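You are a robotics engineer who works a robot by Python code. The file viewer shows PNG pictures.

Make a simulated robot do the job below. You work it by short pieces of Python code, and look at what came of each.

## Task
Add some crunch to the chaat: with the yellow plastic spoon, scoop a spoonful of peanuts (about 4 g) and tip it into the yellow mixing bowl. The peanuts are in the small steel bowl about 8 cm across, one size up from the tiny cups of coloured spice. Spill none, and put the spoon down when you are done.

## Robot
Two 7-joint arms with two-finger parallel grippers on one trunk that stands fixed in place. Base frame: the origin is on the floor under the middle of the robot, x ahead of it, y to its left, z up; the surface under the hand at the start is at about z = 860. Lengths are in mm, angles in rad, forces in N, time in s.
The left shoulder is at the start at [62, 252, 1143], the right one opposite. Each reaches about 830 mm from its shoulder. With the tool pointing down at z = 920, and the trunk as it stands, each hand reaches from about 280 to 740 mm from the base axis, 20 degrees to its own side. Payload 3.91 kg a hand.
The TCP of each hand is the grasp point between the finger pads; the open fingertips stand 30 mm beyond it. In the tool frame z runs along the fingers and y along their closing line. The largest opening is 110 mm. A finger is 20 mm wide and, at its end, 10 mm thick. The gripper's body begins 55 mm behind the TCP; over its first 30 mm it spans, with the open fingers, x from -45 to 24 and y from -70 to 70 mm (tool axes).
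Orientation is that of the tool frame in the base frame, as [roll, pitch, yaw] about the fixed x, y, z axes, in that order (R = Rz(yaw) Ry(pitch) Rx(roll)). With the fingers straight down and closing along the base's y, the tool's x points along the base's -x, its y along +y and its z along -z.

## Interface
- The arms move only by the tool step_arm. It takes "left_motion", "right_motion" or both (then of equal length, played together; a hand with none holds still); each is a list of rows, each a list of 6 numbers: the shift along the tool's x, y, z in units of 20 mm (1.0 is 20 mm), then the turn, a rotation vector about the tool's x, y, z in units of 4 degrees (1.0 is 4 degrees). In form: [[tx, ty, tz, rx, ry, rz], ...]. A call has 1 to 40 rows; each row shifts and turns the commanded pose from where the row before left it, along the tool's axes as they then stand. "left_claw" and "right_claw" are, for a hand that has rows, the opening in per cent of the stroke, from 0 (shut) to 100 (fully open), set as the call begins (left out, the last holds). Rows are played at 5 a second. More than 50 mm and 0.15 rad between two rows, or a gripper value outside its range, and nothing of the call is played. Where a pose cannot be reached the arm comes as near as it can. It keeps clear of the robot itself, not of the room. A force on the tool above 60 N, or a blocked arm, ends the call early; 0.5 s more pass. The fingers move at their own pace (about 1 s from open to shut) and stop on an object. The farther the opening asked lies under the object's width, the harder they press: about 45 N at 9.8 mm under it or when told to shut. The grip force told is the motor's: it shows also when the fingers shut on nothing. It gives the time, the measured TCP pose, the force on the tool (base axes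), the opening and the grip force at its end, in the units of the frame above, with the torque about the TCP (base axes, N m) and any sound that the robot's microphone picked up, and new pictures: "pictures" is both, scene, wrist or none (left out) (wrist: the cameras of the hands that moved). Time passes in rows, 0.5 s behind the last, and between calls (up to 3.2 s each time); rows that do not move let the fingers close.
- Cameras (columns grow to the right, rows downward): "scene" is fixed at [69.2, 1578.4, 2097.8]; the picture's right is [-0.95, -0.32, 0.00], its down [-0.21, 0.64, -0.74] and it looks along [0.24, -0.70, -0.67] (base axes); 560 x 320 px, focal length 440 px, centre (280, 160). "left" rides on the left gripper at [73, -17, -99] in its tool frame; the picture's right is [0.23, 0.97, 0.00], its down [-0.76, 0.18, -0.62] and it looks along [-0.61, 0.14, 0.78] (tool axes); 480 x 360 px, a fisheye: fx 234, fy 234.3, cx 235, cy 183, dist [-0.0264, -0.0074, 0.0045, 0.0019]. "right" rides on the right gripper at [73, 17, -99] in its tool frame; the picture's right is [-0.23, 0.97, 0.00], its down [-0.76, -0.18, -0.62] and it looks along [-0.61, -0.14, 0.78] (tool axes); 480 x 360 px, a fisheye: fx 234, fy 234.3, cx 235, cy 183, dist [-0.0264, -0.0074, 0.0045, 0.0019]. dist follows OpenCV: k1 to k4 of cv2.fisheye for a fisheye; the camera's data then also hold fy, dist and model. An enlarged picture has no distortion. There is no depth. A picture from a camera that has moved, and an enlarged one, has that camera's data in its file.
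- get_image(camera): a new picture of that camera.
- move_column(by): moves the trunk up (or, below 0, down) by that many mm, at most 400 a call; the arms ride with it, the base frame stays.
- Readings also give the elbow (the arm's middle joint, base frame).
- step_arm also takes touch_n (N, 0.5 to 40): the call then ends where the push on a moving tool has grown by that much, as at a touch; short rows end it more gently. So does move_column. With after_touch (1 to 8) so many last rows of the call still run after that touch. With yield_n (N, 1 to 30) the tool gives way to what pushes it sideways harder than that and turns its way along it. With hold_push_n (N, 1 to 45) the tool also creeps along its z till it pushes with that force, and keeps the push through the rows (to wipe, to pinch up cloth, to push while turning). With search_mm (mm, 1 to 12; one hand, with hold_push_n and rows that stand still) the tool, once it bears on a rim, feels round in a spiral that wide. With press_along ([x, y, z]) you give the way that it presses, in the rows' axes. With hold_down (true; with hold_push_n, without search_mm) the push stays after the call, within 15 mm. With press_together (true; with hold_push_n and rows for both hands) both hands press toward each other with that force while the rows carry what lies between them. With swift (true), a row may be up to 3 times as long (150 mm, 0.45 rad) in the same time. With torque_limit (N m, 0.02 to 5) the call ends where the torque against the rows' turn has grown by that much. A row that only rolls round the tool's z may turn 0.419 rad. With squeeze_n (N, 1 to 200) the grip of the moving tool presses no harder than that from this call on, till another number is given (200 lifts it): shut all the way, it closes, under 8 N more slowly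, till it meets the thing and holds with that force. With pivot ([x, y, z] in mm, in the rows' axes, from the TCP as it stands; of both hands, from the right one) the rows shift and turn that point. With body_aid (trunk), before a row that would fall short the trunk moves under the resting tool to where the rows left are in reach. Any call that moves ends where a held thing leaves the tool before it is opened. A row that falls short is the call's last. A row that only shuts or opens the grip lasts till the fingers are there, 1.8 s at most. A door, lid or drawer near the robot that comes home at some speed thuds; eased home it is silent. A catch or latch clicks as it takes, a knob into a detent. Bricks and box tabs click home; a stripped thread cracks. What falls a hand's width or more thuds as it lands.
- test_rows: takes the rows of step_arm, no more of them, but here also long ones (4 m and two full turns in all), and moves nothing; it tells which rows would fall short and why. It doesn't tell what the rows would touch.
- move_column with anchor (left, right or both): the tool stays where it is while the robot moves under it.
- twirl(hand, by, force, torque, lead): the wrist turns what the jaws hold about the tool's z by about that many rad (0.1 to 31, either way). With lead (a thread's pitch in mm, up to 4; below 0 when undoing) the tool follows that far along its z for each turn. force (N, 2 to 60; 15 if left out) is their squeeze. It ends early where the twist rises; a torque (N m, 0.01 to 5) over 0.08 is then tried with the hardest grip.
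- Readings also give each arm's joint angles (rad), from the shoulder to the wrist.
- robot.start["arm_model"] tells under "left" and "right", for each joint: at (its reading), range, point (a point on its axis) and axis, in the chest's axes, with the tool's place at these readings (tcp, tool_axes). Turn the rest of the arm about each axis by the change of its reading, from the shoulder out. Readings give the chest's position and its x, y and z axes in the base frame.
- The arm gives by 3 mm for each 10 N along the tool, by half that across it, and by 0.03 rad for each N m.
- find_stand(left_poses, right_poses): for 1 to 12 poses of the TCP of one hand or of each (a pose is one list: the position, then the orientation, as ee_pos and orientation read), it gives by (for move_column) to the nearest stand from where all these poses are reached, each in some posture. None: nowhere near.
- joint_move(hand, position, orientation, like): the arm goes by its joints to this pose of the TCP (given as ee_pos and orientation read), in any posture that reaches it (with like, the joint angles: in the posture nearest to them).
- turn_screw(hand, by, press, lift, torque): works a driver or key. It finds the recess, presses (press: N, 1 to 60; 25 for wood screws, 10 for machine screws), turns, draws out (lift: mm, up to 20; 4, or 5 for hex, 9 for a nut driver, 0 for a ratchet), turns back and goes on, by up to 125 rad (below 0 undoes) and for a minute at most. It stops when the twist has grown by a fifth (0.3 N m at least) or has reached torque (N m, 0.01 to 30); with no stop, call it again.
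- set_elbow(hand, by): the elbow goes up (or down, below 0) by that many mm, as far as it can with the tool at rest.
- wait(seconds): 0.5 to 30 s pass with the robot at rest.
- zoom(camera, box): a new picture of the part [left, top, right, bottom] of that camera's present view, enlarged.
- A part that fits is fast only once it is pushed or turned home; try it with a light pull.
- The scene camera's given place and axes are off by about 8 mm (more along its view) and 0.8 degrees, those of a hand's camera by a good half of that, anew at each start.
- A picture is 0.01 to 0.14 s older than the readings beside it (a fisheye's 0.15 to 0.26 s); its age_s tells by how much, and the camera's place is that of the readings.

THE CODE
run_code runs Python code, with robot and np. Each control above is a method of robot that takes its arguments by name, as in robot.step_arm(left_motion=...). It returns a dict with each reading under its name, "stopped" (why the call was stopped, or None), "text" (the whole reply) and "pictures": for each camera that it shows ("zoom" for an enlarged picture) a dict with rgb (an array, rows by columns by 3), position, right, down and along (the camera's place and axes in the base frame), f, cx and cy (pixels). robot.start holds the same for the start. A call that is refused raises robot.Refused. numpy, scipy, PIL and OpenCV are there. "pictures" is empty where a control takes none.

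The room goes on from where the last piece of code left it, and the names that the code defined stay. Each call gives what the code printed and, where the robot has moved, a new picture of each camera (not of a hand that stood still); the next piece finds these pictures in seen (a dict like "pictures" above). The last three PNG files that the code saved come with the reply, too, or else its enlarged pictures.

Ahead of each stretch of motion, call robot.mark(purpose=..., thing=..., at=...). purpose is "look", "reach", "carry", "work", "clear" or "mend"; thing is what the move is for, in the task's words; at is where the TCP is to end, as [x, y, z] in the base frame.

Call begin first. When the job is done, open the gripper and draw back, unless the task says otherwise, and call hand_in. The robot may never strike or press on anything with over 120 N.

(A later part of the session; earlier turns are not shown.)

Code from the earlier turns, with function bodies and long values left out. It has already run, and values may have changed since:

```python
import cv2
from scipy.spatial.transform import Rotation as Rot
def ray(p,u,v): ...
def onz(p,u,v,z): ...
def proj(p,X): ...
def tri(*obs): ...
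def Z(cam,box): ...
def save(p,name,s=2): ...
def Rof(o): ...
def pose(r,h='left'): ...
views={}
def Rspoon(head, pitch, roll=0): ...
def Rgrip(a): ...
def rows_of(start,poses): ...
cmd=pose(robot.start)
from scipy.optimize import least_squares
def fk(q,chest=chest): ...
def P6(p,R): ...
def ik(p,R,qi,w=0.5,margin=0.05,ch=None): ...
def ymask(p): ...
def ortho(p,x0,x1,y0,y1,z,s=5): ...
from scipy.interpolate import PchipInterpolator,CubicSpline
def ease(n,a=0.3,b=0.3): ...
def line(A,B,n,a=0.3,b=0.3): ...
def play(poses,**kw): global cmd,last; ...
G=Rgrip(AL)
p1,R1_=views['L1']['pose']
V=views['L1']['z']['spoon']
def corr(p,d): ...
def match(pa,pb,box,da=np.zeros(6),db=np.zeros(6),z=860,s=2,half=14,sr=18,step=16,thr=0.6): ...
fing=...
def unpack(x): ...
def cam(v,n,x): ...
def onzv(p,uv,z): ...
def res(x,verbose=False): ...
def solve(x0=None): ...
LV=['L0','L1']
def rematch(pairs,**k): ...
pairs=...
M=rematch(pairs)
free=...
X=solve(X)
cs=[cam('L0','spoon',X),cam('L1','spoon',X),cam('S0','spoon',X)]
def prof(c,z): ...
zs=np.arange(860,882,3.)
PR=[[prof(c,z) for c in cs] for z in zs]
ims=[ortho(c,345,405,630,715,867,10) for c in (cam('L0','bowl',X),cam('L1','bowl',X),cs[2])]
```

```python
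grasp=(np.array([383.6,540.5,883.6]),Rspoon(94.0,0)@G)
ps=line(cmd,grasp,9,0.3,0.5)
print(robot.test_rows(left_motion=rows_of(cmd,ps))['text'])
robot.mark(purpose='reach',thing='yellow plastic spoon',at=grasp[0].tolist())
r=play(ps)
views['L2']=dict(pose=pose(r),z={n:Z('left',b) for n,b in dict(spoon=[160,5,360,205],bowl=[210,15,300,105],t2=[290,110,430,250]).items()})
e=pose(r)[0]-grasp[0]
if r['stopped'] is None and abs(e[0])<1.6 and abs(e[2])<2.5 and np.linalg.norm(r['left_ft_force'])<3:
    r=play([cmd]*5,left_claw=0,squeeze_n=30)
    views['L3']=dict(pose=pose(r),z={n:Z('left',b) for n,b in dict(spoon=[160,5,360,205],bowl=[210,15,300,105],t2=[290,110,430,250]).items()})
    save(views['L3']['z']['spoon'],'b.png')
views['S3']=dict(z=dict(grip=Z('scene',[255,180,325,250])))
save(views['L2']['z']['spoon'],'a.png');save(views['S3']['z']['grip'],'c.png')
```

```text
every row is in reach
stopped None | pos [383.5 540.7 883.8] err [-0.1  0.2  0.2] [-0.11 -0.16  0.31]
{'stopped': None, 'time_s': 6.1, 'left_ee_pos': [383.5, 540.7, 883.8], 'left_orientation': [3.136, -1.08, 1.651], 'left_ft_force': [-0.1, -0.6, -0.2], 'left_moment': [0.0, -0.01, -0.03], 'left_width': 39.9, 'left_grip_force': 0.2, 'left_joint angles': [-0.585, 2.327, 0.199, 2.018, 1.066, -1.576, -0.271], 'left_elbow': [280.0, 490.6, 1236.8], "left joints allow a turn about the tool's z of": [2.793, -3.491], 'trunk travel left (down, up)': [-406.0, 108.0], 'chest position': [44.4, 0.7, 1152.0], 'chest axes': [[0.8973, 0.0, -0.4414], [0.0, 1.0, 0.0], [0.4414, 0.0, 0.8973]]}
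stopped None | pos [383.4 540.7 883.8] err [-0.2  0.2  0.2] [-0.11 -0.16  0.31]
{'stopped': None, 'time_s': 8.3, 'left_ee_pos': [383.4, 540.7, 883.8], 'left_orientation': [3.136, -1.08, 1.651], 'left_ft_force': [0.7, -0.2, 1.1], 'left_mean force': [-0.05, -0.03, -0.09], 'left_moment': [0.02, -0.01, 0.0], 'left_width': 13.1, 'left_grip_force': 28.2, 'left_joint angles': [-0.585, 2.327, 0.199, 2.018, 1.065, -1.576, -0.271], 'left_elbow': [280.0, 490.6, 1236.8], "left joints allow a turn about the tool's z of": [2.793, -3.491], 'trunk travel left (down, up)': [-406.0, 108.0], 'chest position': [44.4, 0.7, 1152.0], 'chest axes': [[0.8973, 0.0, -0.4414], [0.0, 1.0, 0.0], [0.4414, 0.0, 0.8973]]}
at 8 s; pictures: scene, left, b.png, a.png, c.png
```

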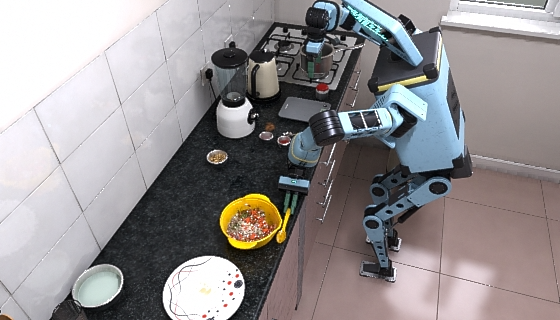

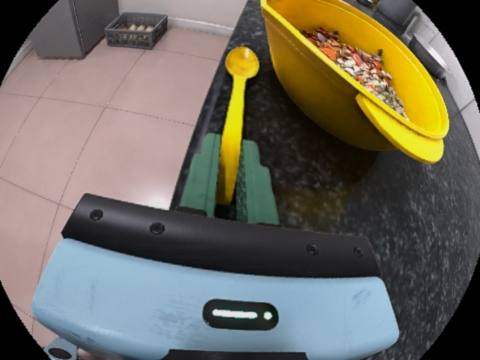

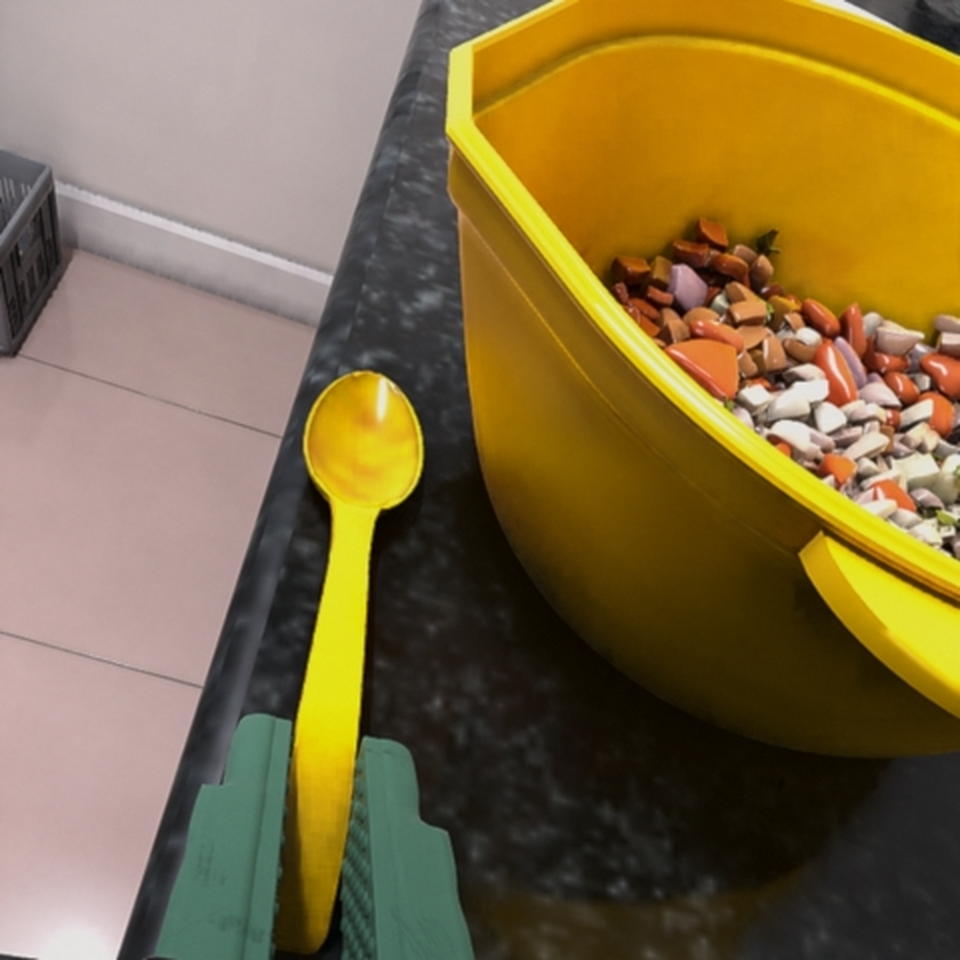

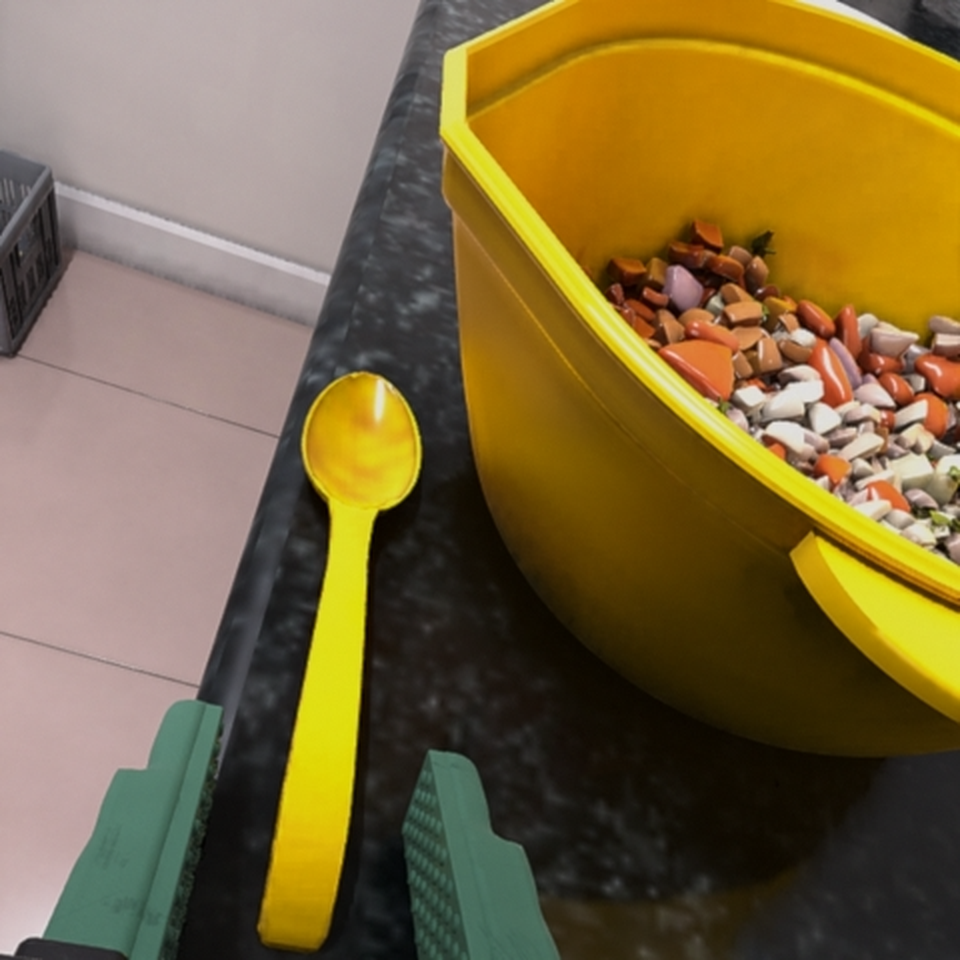

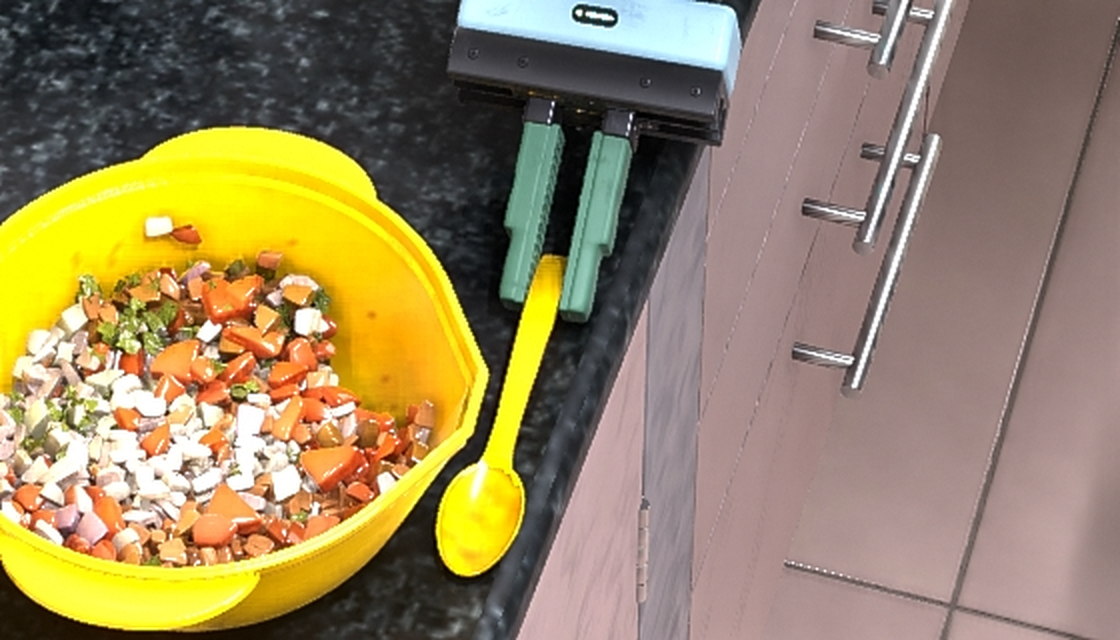

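```python
views['L3']=dict(pose=pose(r),z={n:Z('left',b) for n,b in dict(spoon=[160,5,360,205],bowl=[215,36,270,91],t2=[290,130,450,290],t1=[250,120,350,220],mix=[250,0,450,170]).items()})
LV=['L0','L1','L3'];X=np.r_[X,np.zeros(6)]
pairs+=[(('L3','t2'),('L1','t2'),(400,700,380,640)),(('L3','t2'),('L0','t1'),(400,700,380,640)),(('L3','t2'),('S0','t2'),(400,700,380,640))]
M=rematch(pairs)
fing+=[('L3','spoon','L3',(9.5,-6.55,29.5),(291,721)),('L3','spoon','L3',(9.5,6.55,29.5),(365,736)),('S3','grip','L3',(0,11.5,30),(510,303)),('S3','grip','L3',(0,-11.5,30),(575,313))]
free=[[('L0','bowl',303,497),('L1','bowl',455,723)],[('L0','spoon',68,490),('L1','spoon',416,893)],[('L0','bowl',671,475),('L1','bowl',471,236)]]
free=free[:2]
X=solve(X)
print('spout',tri((cam('L0','mix',X),683/2,246/2),(cam('L3','spoon',X),450/2,51/2),(cam('S0','spoon',X),502/2,352/2)),tri((cam('L0','mix',X),583/2,235/2),(cam('L3','spoon',X),447/2,127/2),(cam('S0','spoon',X),523/2,265/2)))
print('handle',tri((cam('L0','mix',X),220/2,401/2),(cam('L3','spoon',X),822/2,532/2)))
print('onion',tri((cam('L0','mix',X),611/2,464/2),(cam('L3','spoon',X),688/2,286/2)),'tomato',tri((cam('L0','mix',X),505/2,452/2),(cam('L3','spoon',X),712/2,362/2)))
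ims=[ortho(c,345,405,630,715,867.5,10) for c in (cam('L1','bowl',X),cam('L3','bowl',X),cam('S3','grip',X))]
for im in ims:
    for y in range(630,715,10): cv2.line(im,((y-630)*10,0),((y-630)*10,600),(0,120,255),1)
    for x in range(355,400,10): cv2.line(im,(0,(x-345)*10),(850,(x-345)*10),(0,120,255),1)
save(np.vstack([i[60:500] for i in ims]),'a.png',1)
def grid(im,x0,y0,s,step):
    im=im.copy()
    for y in np.arange(np.ceil(y0/step)*step,y0+im.shape[1]/s,step):
        j=int((y-y0)*s);cv2.line(im,(j,0),(j,im.shape[0]),(0,160,255),1);cv2.putText(im,str(int(y)),(j+2,12),0,0.4,(0,255,255))
    for x in np.arange(np.ceil(x0/step)*step,x0+im.shape[0]/s,step):
        i=int((x-x0)*s);cv2.line(im,(0,i),(im.shape[1],i),(0,160,255),1);cv2.putText(im,str(int(x)),(2,i-2),0,0.4,(0,255,255))
    return im
save(np.hstack([grid(ortho(c,350,610,540,840,932,2.5),350,540,2.5,50) for c in (cam('L0','mix',X),cam('S1','grip',X))]),'b.png',1)
save(grid(ortho(cam('S0','nuts',X),690,810,320,440,891,7),690,320,7,10),'c.png',1)
```

```text
L1 t1 L0 t3 6 [ 0.03 -0.09] [0.06 0.09]
L1 t2 L0 t1 77 [ 0.   -0.01] [0.02 0.02]
L0 t1 S0 t1 241 [-0.   -0.01] [0.02 0.02]
L1 t2 S0 t2 105 [-0.01  0.01] [0.03 0.01]
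L1 t1 S0 t2 1 [ 0.11 -0.02] [0.11 0.02]
L0 t2 S0 t1 35 [0.03 0.04] [0.05 0.05]
L3 t2 L1 t2 33 [-0.03  0.01] [0.06 0.06]
L3 t2 L0 t1 32 [ 0.04 -0.01] [0.05 0.06]
L3 t2 S0 t2 2 [ 0.16 -0.09] [0.16 0.09]
L1 [  9.5  -20.96  29.5 ] [-0.88 -0.36]
L1 [ 9.5  20.96 29.5 ] [-0.63 -0.53]
L1 [-9.5  20.96 29.5 ] [-0.55 -1.04]
S1 [ 0.   25.96 30.  ] [-0.06 -0.43]
S1 [  0.   -25.96  30.  ] [-0.02 -0.31]
L0 [ 9.5  55.96 29.5 ] [0.47 0.25]
L0 [-9.5  55.96 29.5 ] [0.27 0.29]
L3 [ 9.5  -7.51 29.5 ] [0.39 0.84]
L3 [ 9.5   7.51 29.5 ] [0.37 0.88]
S3 [ 0.   12.46 30.  ] [0.85 0.42]
S3 [  0.   -12.46  30.  ] [-1.    0.79]
[376.79 645.22 868.51] [0.3, 0.3]
[385.25 530.11 861.5 ] [0.0, 0.0]
L [  3.27   1.6  -10.85] [ 0.17 -0.05  0.22] S [-1.29 -0.74 -7.65] [ 0.04 -0.02  0.75] zt [858.36   0.96] sd [0.29 0.36 0.91] 0.5745801424648123
spout (array([371.18, 687.23, 936.44]), [0.4, 0.4, 0.2]) (array([374.25, 658.43, 937.33]), [0.1, 0.3, 0.4])
handle (array([441.49, 587.58, 935.71]), [0.1, 0.1])
onion (array([454.94, 749.63, 887.92]), [0.2, 0.2]) tomato (array([458.3 , 710.09, 891.01]), [0.7, 0.7])
at 8 s; pictures: a.png, b.png, c.png
```

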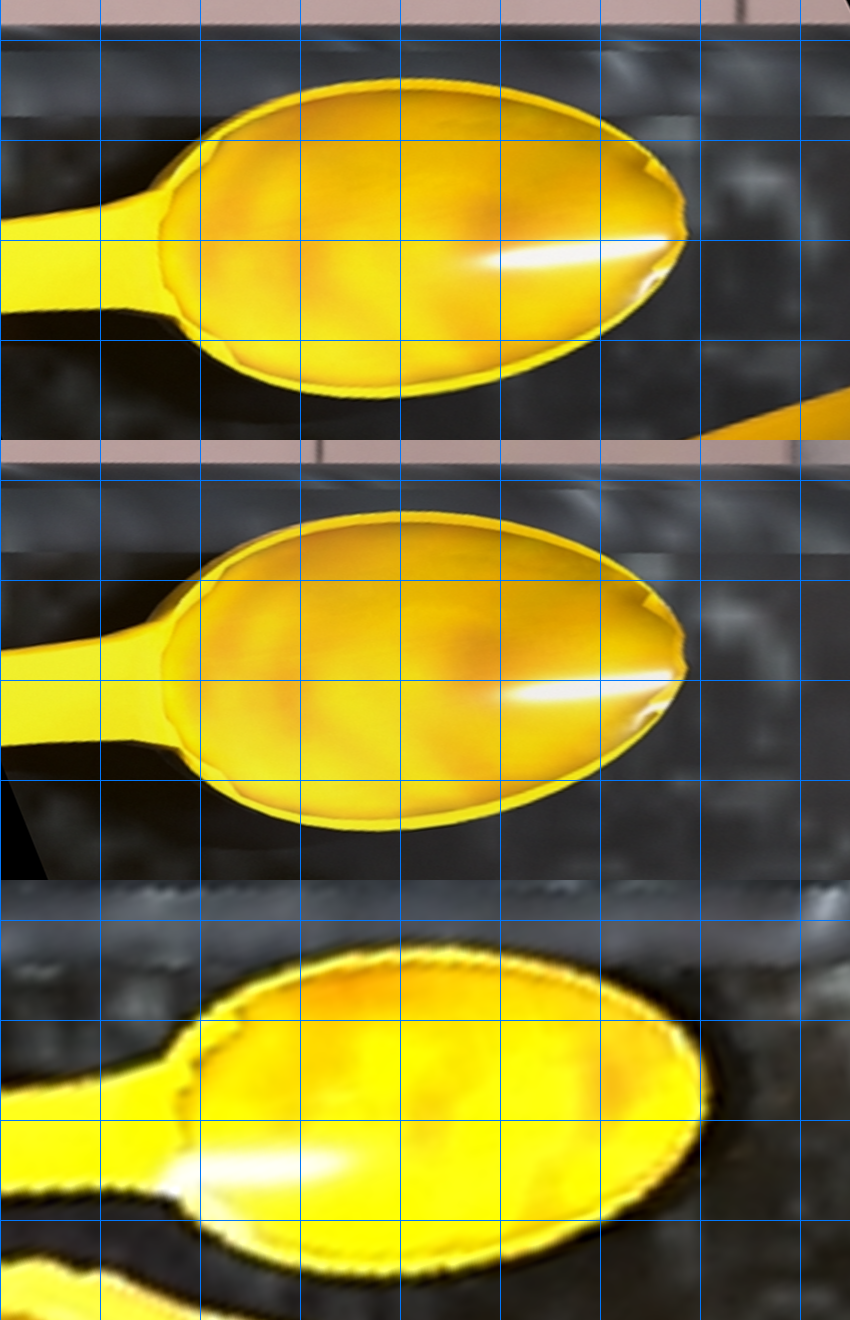

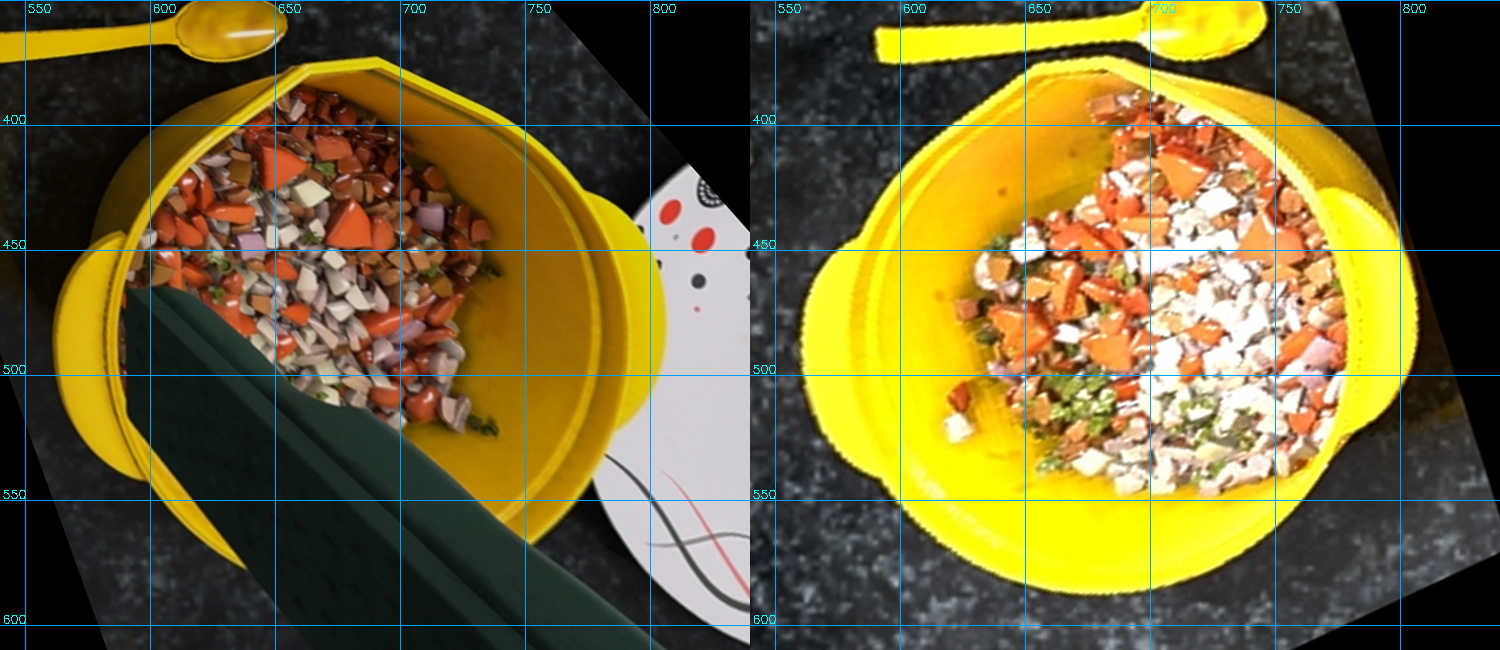

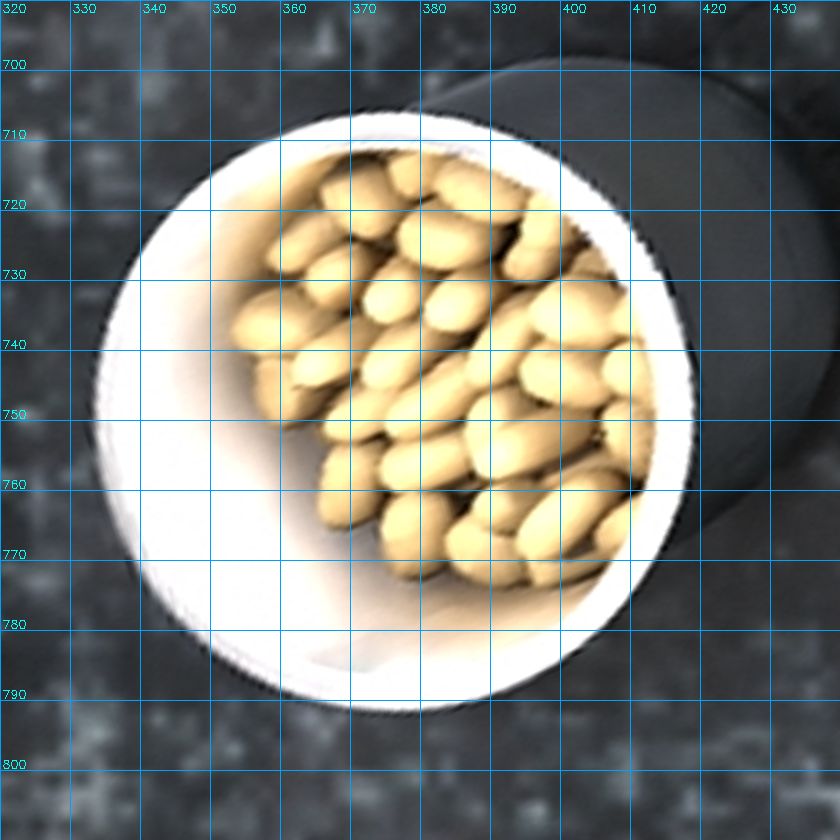

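```python
c=cam('L3','spoon',X)
for u,v in [(448,185),(458,230),(465,340),(472,410),(482,480),(520,570),(600,650)]:
    o,d_=ray(c,u/2,v/2);print(o+d_*(662-o[1])/d_[1])
acc=np.mean([np.asarray(Z('scene',[200,140,235,172])['rgb']).astype(float) for _ in range(8)],0)
c=dict(cam('S0','nuts',X),rgb=np.clip((acc-15)*3.2,0,255))
save(c,'a.png',2.5)
save(grid(ortho(c,685,805,325,450,891,7),685,325,7,10),'b.png',1)
sp=Z('scene',[255,122,295,152]);save(sp,'c.png',2.5)
```

```text
[376.94 662.   928.06]
[381.14 662.   921.93]
[389.46 662.   903.39]
[396.42 662.   889.32]
[405.33 662.   873.04]
[425.97 662.   849.96]
[461.86 662.   829.83]
at 8 s; pictures: a.png, b.png, c.png
```

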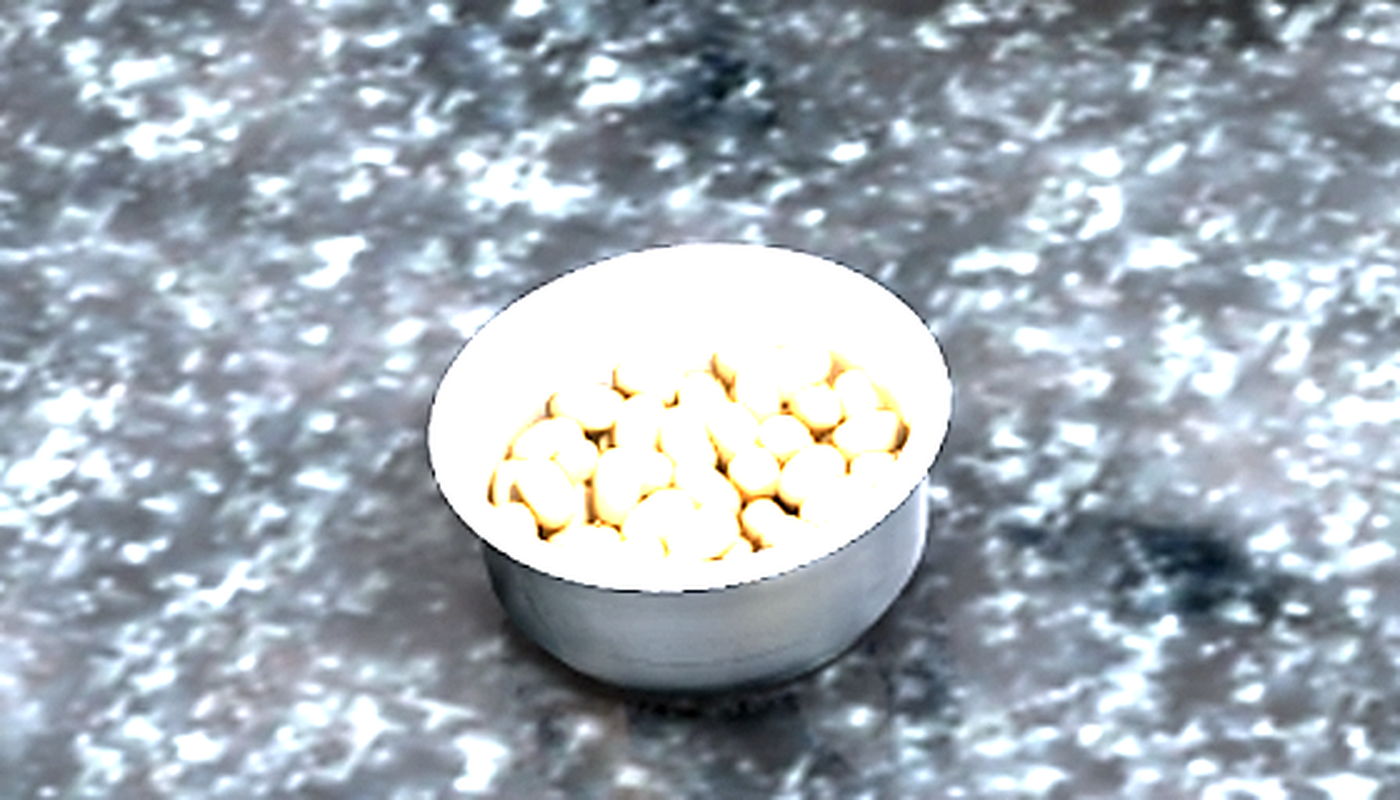

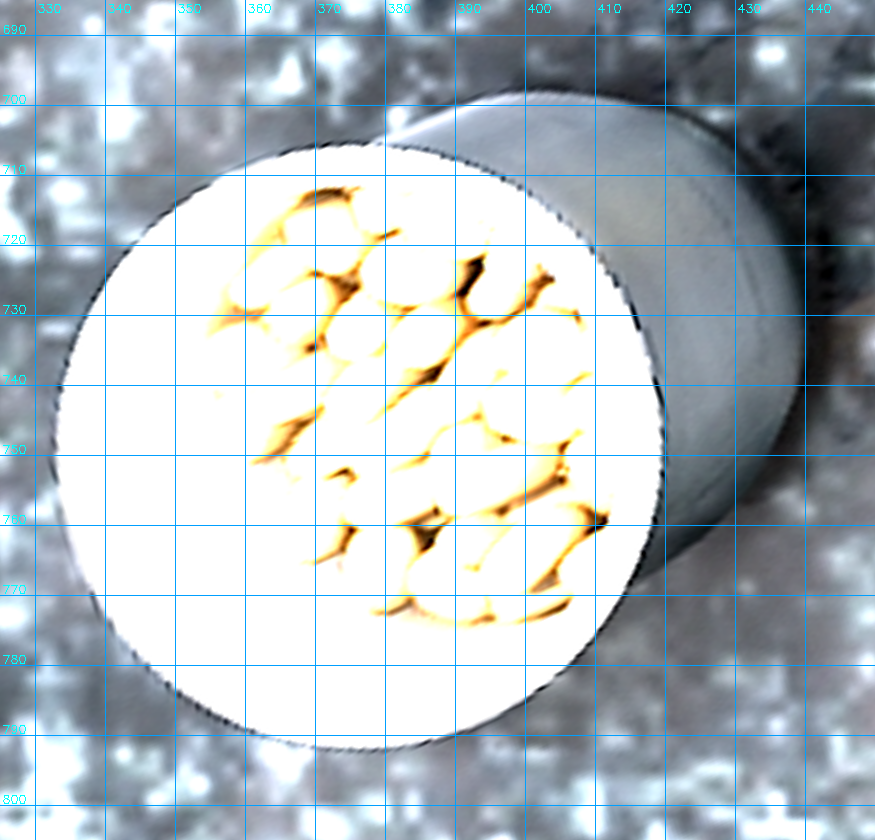

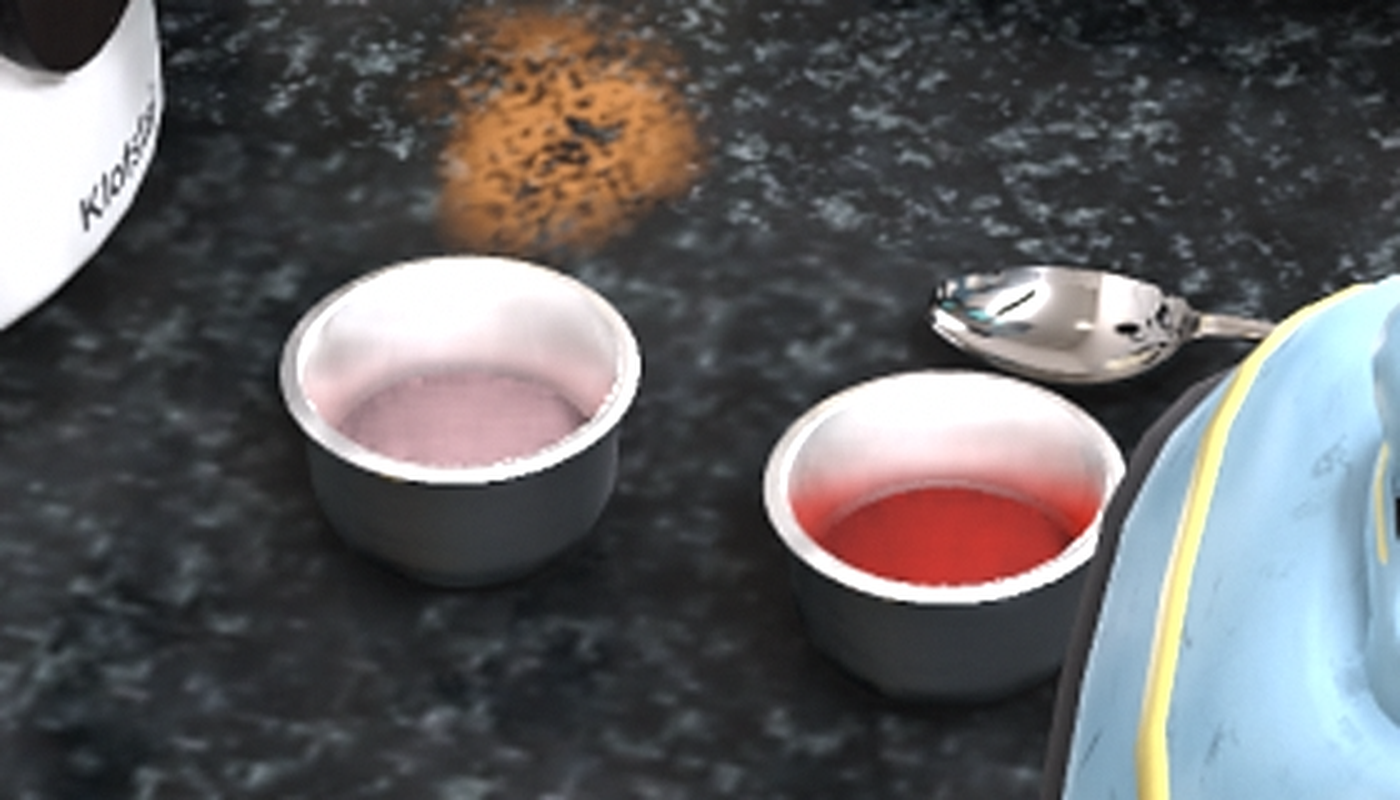

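```python
pg,Rg=views['L3']['pose'];T0=np.array([372.8,699.3,867.3]);S0_=Rspoon(94.1,0)
tcp_in_s=S0_.T@(pg-T0);Gs=S0_.T@Rg
def sp2tcp(v):
    S=Rspoon(v[3],v[4],v[5] if len(v)>5 else 0);return np.array(v[:3])+S@tcp_in_s,S@Gs
def tcp2sp(P):
    S=P[1]@Gs.T;return np.r_[P[0]-S@tcp_in_s,Rot.from_matrix(S).as_euler('ZYX',degrees=True)]
def spath(W,n,a=0.25,b=0.25,wr=2.0):
    W=np.array([list(w)+[0]*(6-len(w)) for w in W],float)
    ds=np.linalg.norm(np.diff(W,axis=0)*[1,1,1,wr,wr,wr],axis=1);s=np.r_[0,np.cumsum(ds)]/ds.sum()
    return PchipInterpolator(s,W)(np.minimum(ease(n,a,b),1))
def check(V):
    ps=[sp2tcp(v) for v in V];rw=np.array(rows_of(cmd,ps))
    t=robot.test_rows(left_motion=rw.tolist())['text']
    print('max step',round(np.linalg.norm(rw[:,:3],axis=1).max()*20,1),round(np.radians(np.linalg.norm(rw[:,3:],axis=1).max()*4),3),t)
    return ps,'every row' in t
HD=14
V=spath([tcp2sp(cmd),(371,690,879,94,0),(368,640,900,94,0),(380,595,940,92,0),(440,532,968,78,2),(580,438,968,47,14),(729,371,925,HD,36)],26,0.3,0.25)
print(tcp_in_s);print(V[:10])
ps,ok=check(V)
if ok:
    robot.mark(purpose='carry',thing='yellow plastic spoon to the bowl of peanuts',at=ps[-1][0].tolist())
    r=play(ps);print(tcp2sp(pose(r)))
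```

```text
[-158.95    0.77   16.5 ]
[[373.19 697.6  869.89  93.84  -0.09   0.11]
 [371.48 692.5  876.68  93.98  -0.01   0.01]
 [370.09 681.99 883.84  94.     0.     0.  ]
 [368.77 664.32 890.41  94.     0.     0.  ]
 [368.01 642.74 898.49  94.     0.     0.  ]
 [370.11 622.74 914.18  93.66   0.     0.  ]
 [376.67 603.1  933.92  92.58   0.     0.  ]
 [386.52 583.32 947.04  90.65   0.09   0.  ]
 [403.54 563.85 958.13  86.67   0.58   0.  ]
 [424.31 545.25 965.9   81.68   1.35   0.  ]]
max step 28.2 0.104 every row is in reach
stopped stopped in row 19 (left hand): the held thing left the tool; the commanded pose is now the measured one | pos [ 504.1  329.5 1031.3] err [-109.35  -13.48   -0.48] [  7.74 -15.91  24.72]
{'stopped': 'stopped in row 19 (left hand): the held thing left the tool; the commanded pose is now the measured one', 'time_s': 12.5, 'left_ee_pos': [504.1, 329.5, 1031.3], 'left_orientation': [3.136, -0.758, 0.687], 'left_ft_force': [-0.2, -0.8, 0.1], 'left_moment': [0.0, 0.0, 0.04], 'left_width': 0.0, 'left_grip_force': 3.4, 'left_joint angles': [-0.367, 2.292, 0.766, 2.211, 1.108, -1.407, -1.124], 'left_elbow': [250.3, 489.6, 1286.8], "left joints allow a turn about the tool's z of": [1.92, -4.363], 'trunk travel left (down, up)': [-406.0, 108.0], 'chest position': [44.3, 0.8, 1152.3], 'chest axes': [[0.8976, 0.0, -0.4408], [0.0, 1.0, -0.0001], [0.4408, 0.0001, 0.8976]], 'stopped in row 19 (left hand)': 'the held thing left the tool; the commanded pose is now the measured one'}
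[617.99 420.16 965.35  38.84  18.45  -0.17]
at 12 s; pictures: scene, left
```

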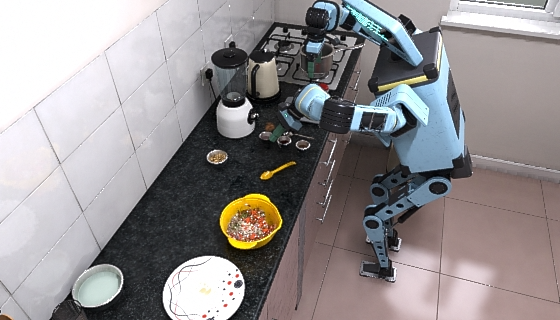

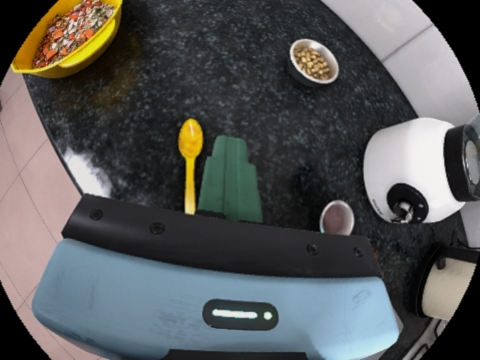

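```python
print(r['text'])
views['L4']=dict(pose=pose(r),full=robot.get_image(camera='left')['pictures']['left'],z={n:Z('left',b) for n,b in dict(spoon=[135,110,245,220],bowl=[166,113,216,163],nuts=[282,30,346,94],t1=[130,20,300,190],t2=[240,60,380,200],t3=[60,70,200,210]).items()})
views['S4']=dict(z=dict(spoon=Z('scene',[252,155,304,185]),wide=Z('scene',[190,110,330,260]),t1=Z('scene',[180,130,320,210])))
save(views['L4']['z']['spoon'],'a.png');save(views['S4']['z']['spoon'],'b.png');save(views['L4']['z']['nuts'],'c.png')
```

```text
time_s: 12.5
left_ee_pos: [504.1, 329.5, 1031.3]
left_orientation: [3.136, -0.758, 0.687]
left_ft_force: [-0.2, -0.8, 0.1]
left_moment: [0.0, 0.0, 0.04]
left_width: 0.0
left_grip_force: 3.4
left_joint angles: [-0.367, 2.292, 0.766, 2.211, 1.108, -1.407, -1.124]
left_elbow: [250.3, 489.6, 1286.8]
right_ee_pos: [427.8, 54.7, 1204.4]
right_orientation: [3.141, -0.001, -3.141]
right_ft_force: [-0.9, 0.3, 0.5]
right_moment: [-0.02, -0.03, 0.02]
right_width: 110.1
right_grip_force: 0.0
right_joint angles: [2.454, 0.016, -1.33, 1.34, -1.192, 1.887, -1.703]
right_elbow: [365.4, -230.0, 1288.5]
left joints allow a turn about the tool's z of: [1.92, -4.363]
trunk travel left (down, up): [-406.0, 108.0]
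chest position: [44.3, 0.8, 1152.3]
chest axes: [[0.8976, 0.0, -0.4408], [0.0, 1.0, -0.0001], [0.4408, 0.0001, 0.8976]]
stopped in row 19 (left hand): the held thing left the tool; the commanded pose is now the measured one
at 12 s; pictures: a.png, b.png, c.png
```

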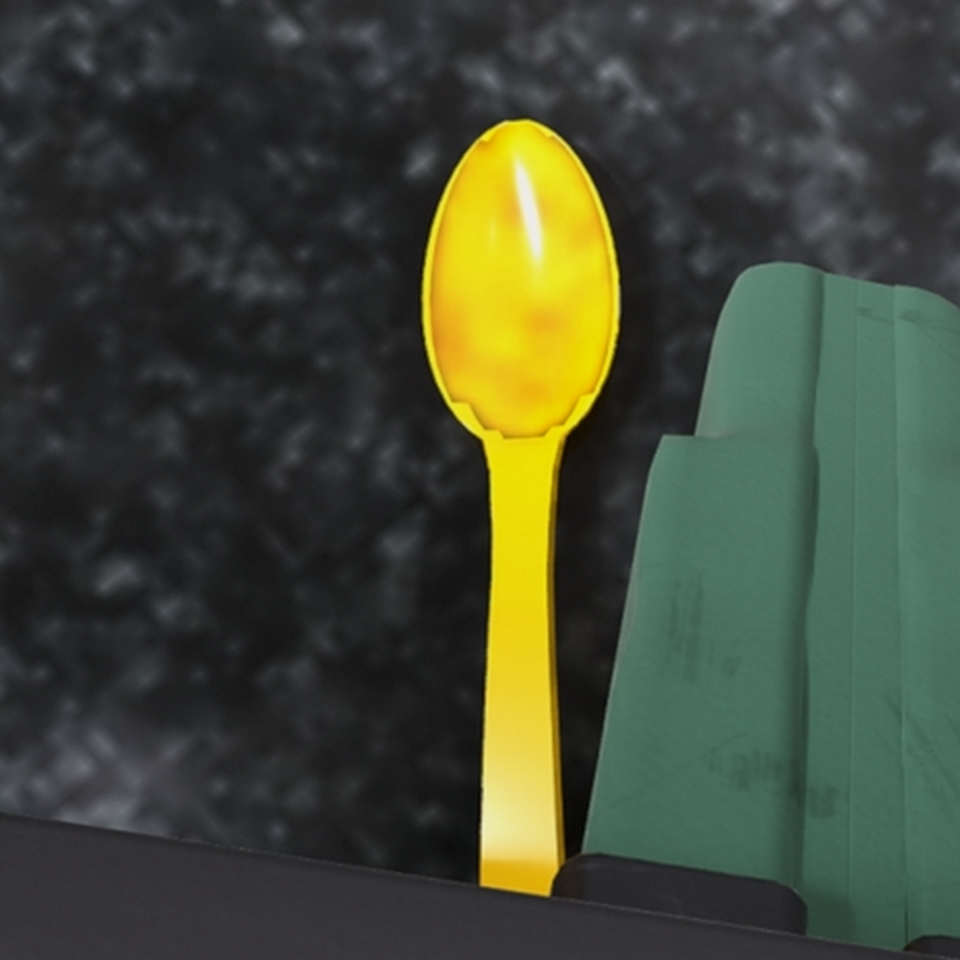

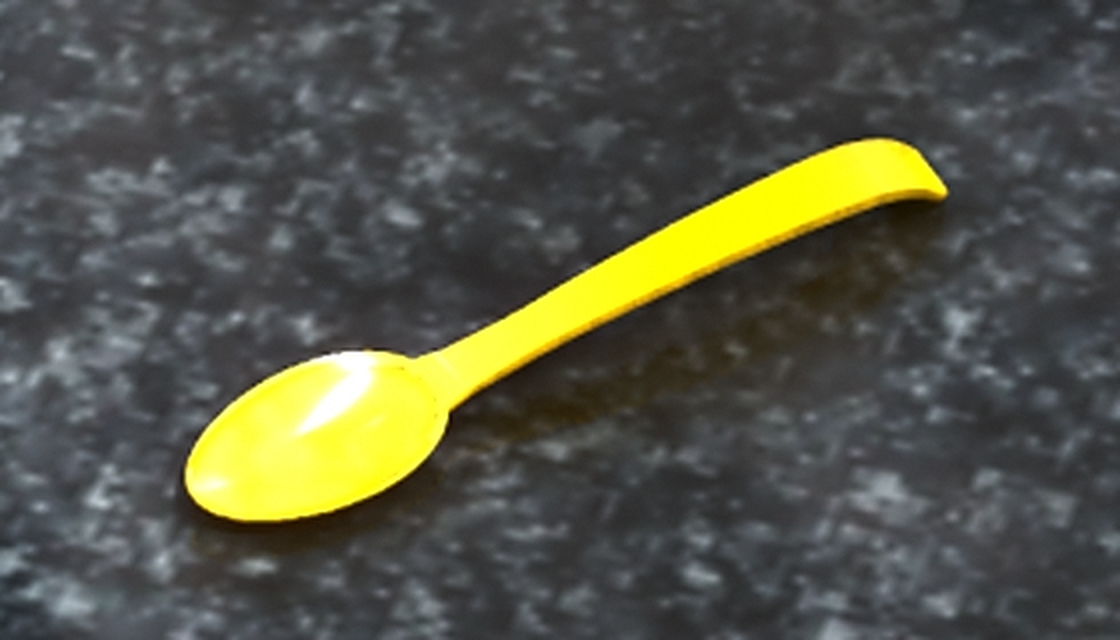

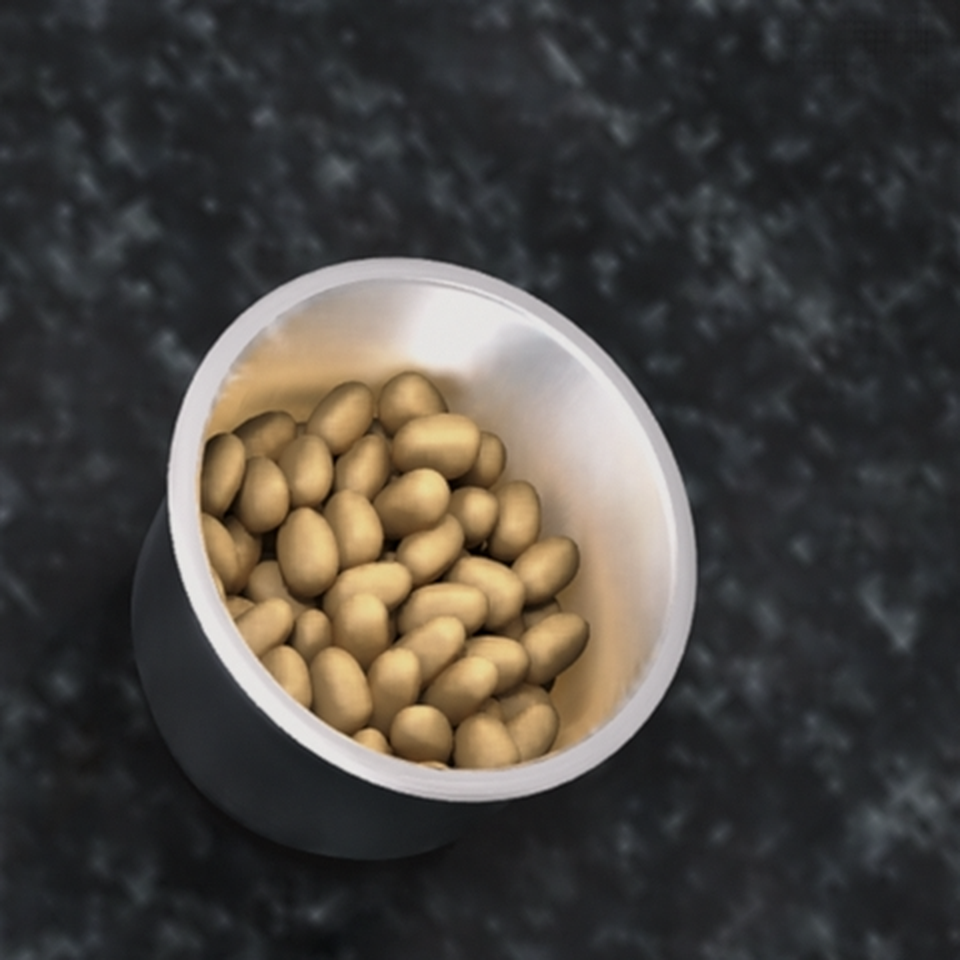

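```python
LV=['L0','L1','L3','L4'];X=np.r_[X,np.zeros(6)]
pairs+=[(('L4','t1'),('L0','t1'),(420,850,330,700)),(('L4','t2'),('S0','t1'),(520,850,200,480)),(('L4','t1'),('L1','t2'),(420,800,380,700)),(('L4','t3'),('L0','t1'),(350,600,380,650))]
M=rematch(pairs);X=solve(X)
a=np.asarray(robot.start['pictures']['scene']['rgb']).astype(float);b=np.asarray(robot.get_image(camera='scene')['pictures']['scene']['rgb']).astype(float)
save(np.clip(abs(a-b)*3,0,255),'a.png',2)
c=cam('L4','spoon',X)
tip=onz(c,520/2,120/2,866.7);neck=onz(c,522/2,438/2,868);hm=onz(c,520/2,800/2,873.3)
print(tip,neck,hm,np.degrees(np.arctan2(*(tip-hm)[1::-1])))
def orthoS(c,T,S,xr=(-180,10),yr=(-25,25),z=0,s=6):
    xs=np.arange(xr[0],xr[1],1/s);ys=np.arange(yr[1],yr[0],-1/s);A,B=np.meshgrid(xs,ys)
    zz=z(A.ravel()) if callable(z) else np.full(A.size,z)
    uv=proj(c,T+np.stack([A.ravel(),B.ravel(),zz],1)@S.T)-0.5
    im=cv2.remap(np.asarray(c['rgb']).astype('uint8'),uv[:,0].reshape(A.shape).astype('f'),uv[:,1].reshape(A.shape).astype('f'),cv2.INTER_CUBIC)
    cv2.line(im,(0,int(yr[1]*s)),(im.shape[1],int(yr[1]*s)),(0,120,255),1)
    for x in range(int(np.ceil(xr[0]/10)*10),xr[1],10): cv2.line(im,(int((x-xr[0])*s),0),(int((x-xr[0])*s),im.shape[0]),(255,0,0) if x==0 else (0,120,255),1)
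    return im
hy=np.array([529.5,535,540,545,550,555,565,580,595,610,625,640,650,699.3])-699.3;hz=np.array([860.5,864.8,868.4,870.7,872,872.7,873.3,873.4,872.7,871.5,869.6,868,867.3,867])-867.3
hzf=lambda x:np.interp(x,hy,hz)
h1=np.degrees(np.arctan2(*(tip-hm)[1::-1]));T1=np.r_[tip[:2],867.3]
save(np.vstack([orthoS(cam('L4','spoon',X),T1,Rspoon(h1,0),z=hzf),orthoS(cam('S4','spoon',X),T1,Rspoon(h1,0),z=hzf),orthoS(cam('L3','spoon',X),T0,S0_,z=hzf)]),'b.png',1)
save(np.hstack([grid(ortho(c,695,805,320,430,892,6),695,320,6,10) for c in (cam('S0','nuts',X),cam('L4','nuts',X))]),'c.png',1)
```

```text
L1 t1 L0 t3 5 [-0.04 -0.13] [0.05 0.13]
L1 t2 L0 t1 76 [ 0.01 -0.  ] [0.02 0.02]
L0 t1 S0 t1 244 [0. 0.] [0.02 0.02]
L1 t2 S0 t2 100 [-0.01 -0.02] [0.03 0.02]
L1 t1 S0 t2 1 [ 0.08 -0.14] [0.08 0.14]
L0 t2 S0 t1 36 [-0.02  0.01] [0.03 0.03]
L3 t2 L1 t2 72 [-0.02  0.01] [0.03 0.03]
L3 t2 L0 t1 74 [ 0. -0.] [0.02 0.02]
L3 t2 S0 t2 34 [ 0.   -0.01] [0.02 0.04]
L4 t1 L0 t1 179 [0.01 0.  ] [0.02 0.03]
L4 t2 S0 t1 116 [0.01 0.02] [0.03 0.04]
L4 t1 L1 t2 75 [ 0.01 -0.03] [0.02 0.04]
L4 t3 L0 t1 69 [-0.01  0.01] [0.03 0.03]
L1 [  9.5 -21.   29.5] [-1.2 -0.9]
L1 [ 9.5 21.  29.5] [-0.77 -0.82]
L1 [-9.5 21.  29.5] [-0.77 -1.27]
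S1 [ 0. 26. 30.] [ 0.22 -0.48]
S1 [  0. -26.  30.] [ 0.34 -0.28]
L0 [ 9.5 56.  29.5] [0.42 0.16]
L0 [-9.5 56.  29.5] [0.15 0.26]
L3 [ 9.5  -7.55 29.5 ] [0.1  0.38]
L3 [ 9.5   7.55 29.5 ] [0.19 0.52]
S3 [ 0.  12.5 30. ] [1.07 0.45]
S3 [  0.  -12.5  30. ] [-0.7   0.88]
[376.8  645.33 869.12] [0.3, 0.3]
[385.49 530.44 862.09] [0.0, 0.0]
L [  3.83   2.37 -10.3 ] [ 0.34 -0.12 -0.07] S [ 1.55  0.28 -6.38] [ 0.07 -0.13  0.68] zt [858.83   1.  ] sd [0.22 0.26 0.61] 0.5049632881611918
[542.78 419.28 866.7 ] [509.37 379.   868.  ] [472.36 335.2  873.3 ] 50.05520325719905
at 12 s; pictures: a.png, b.png, c.png
```

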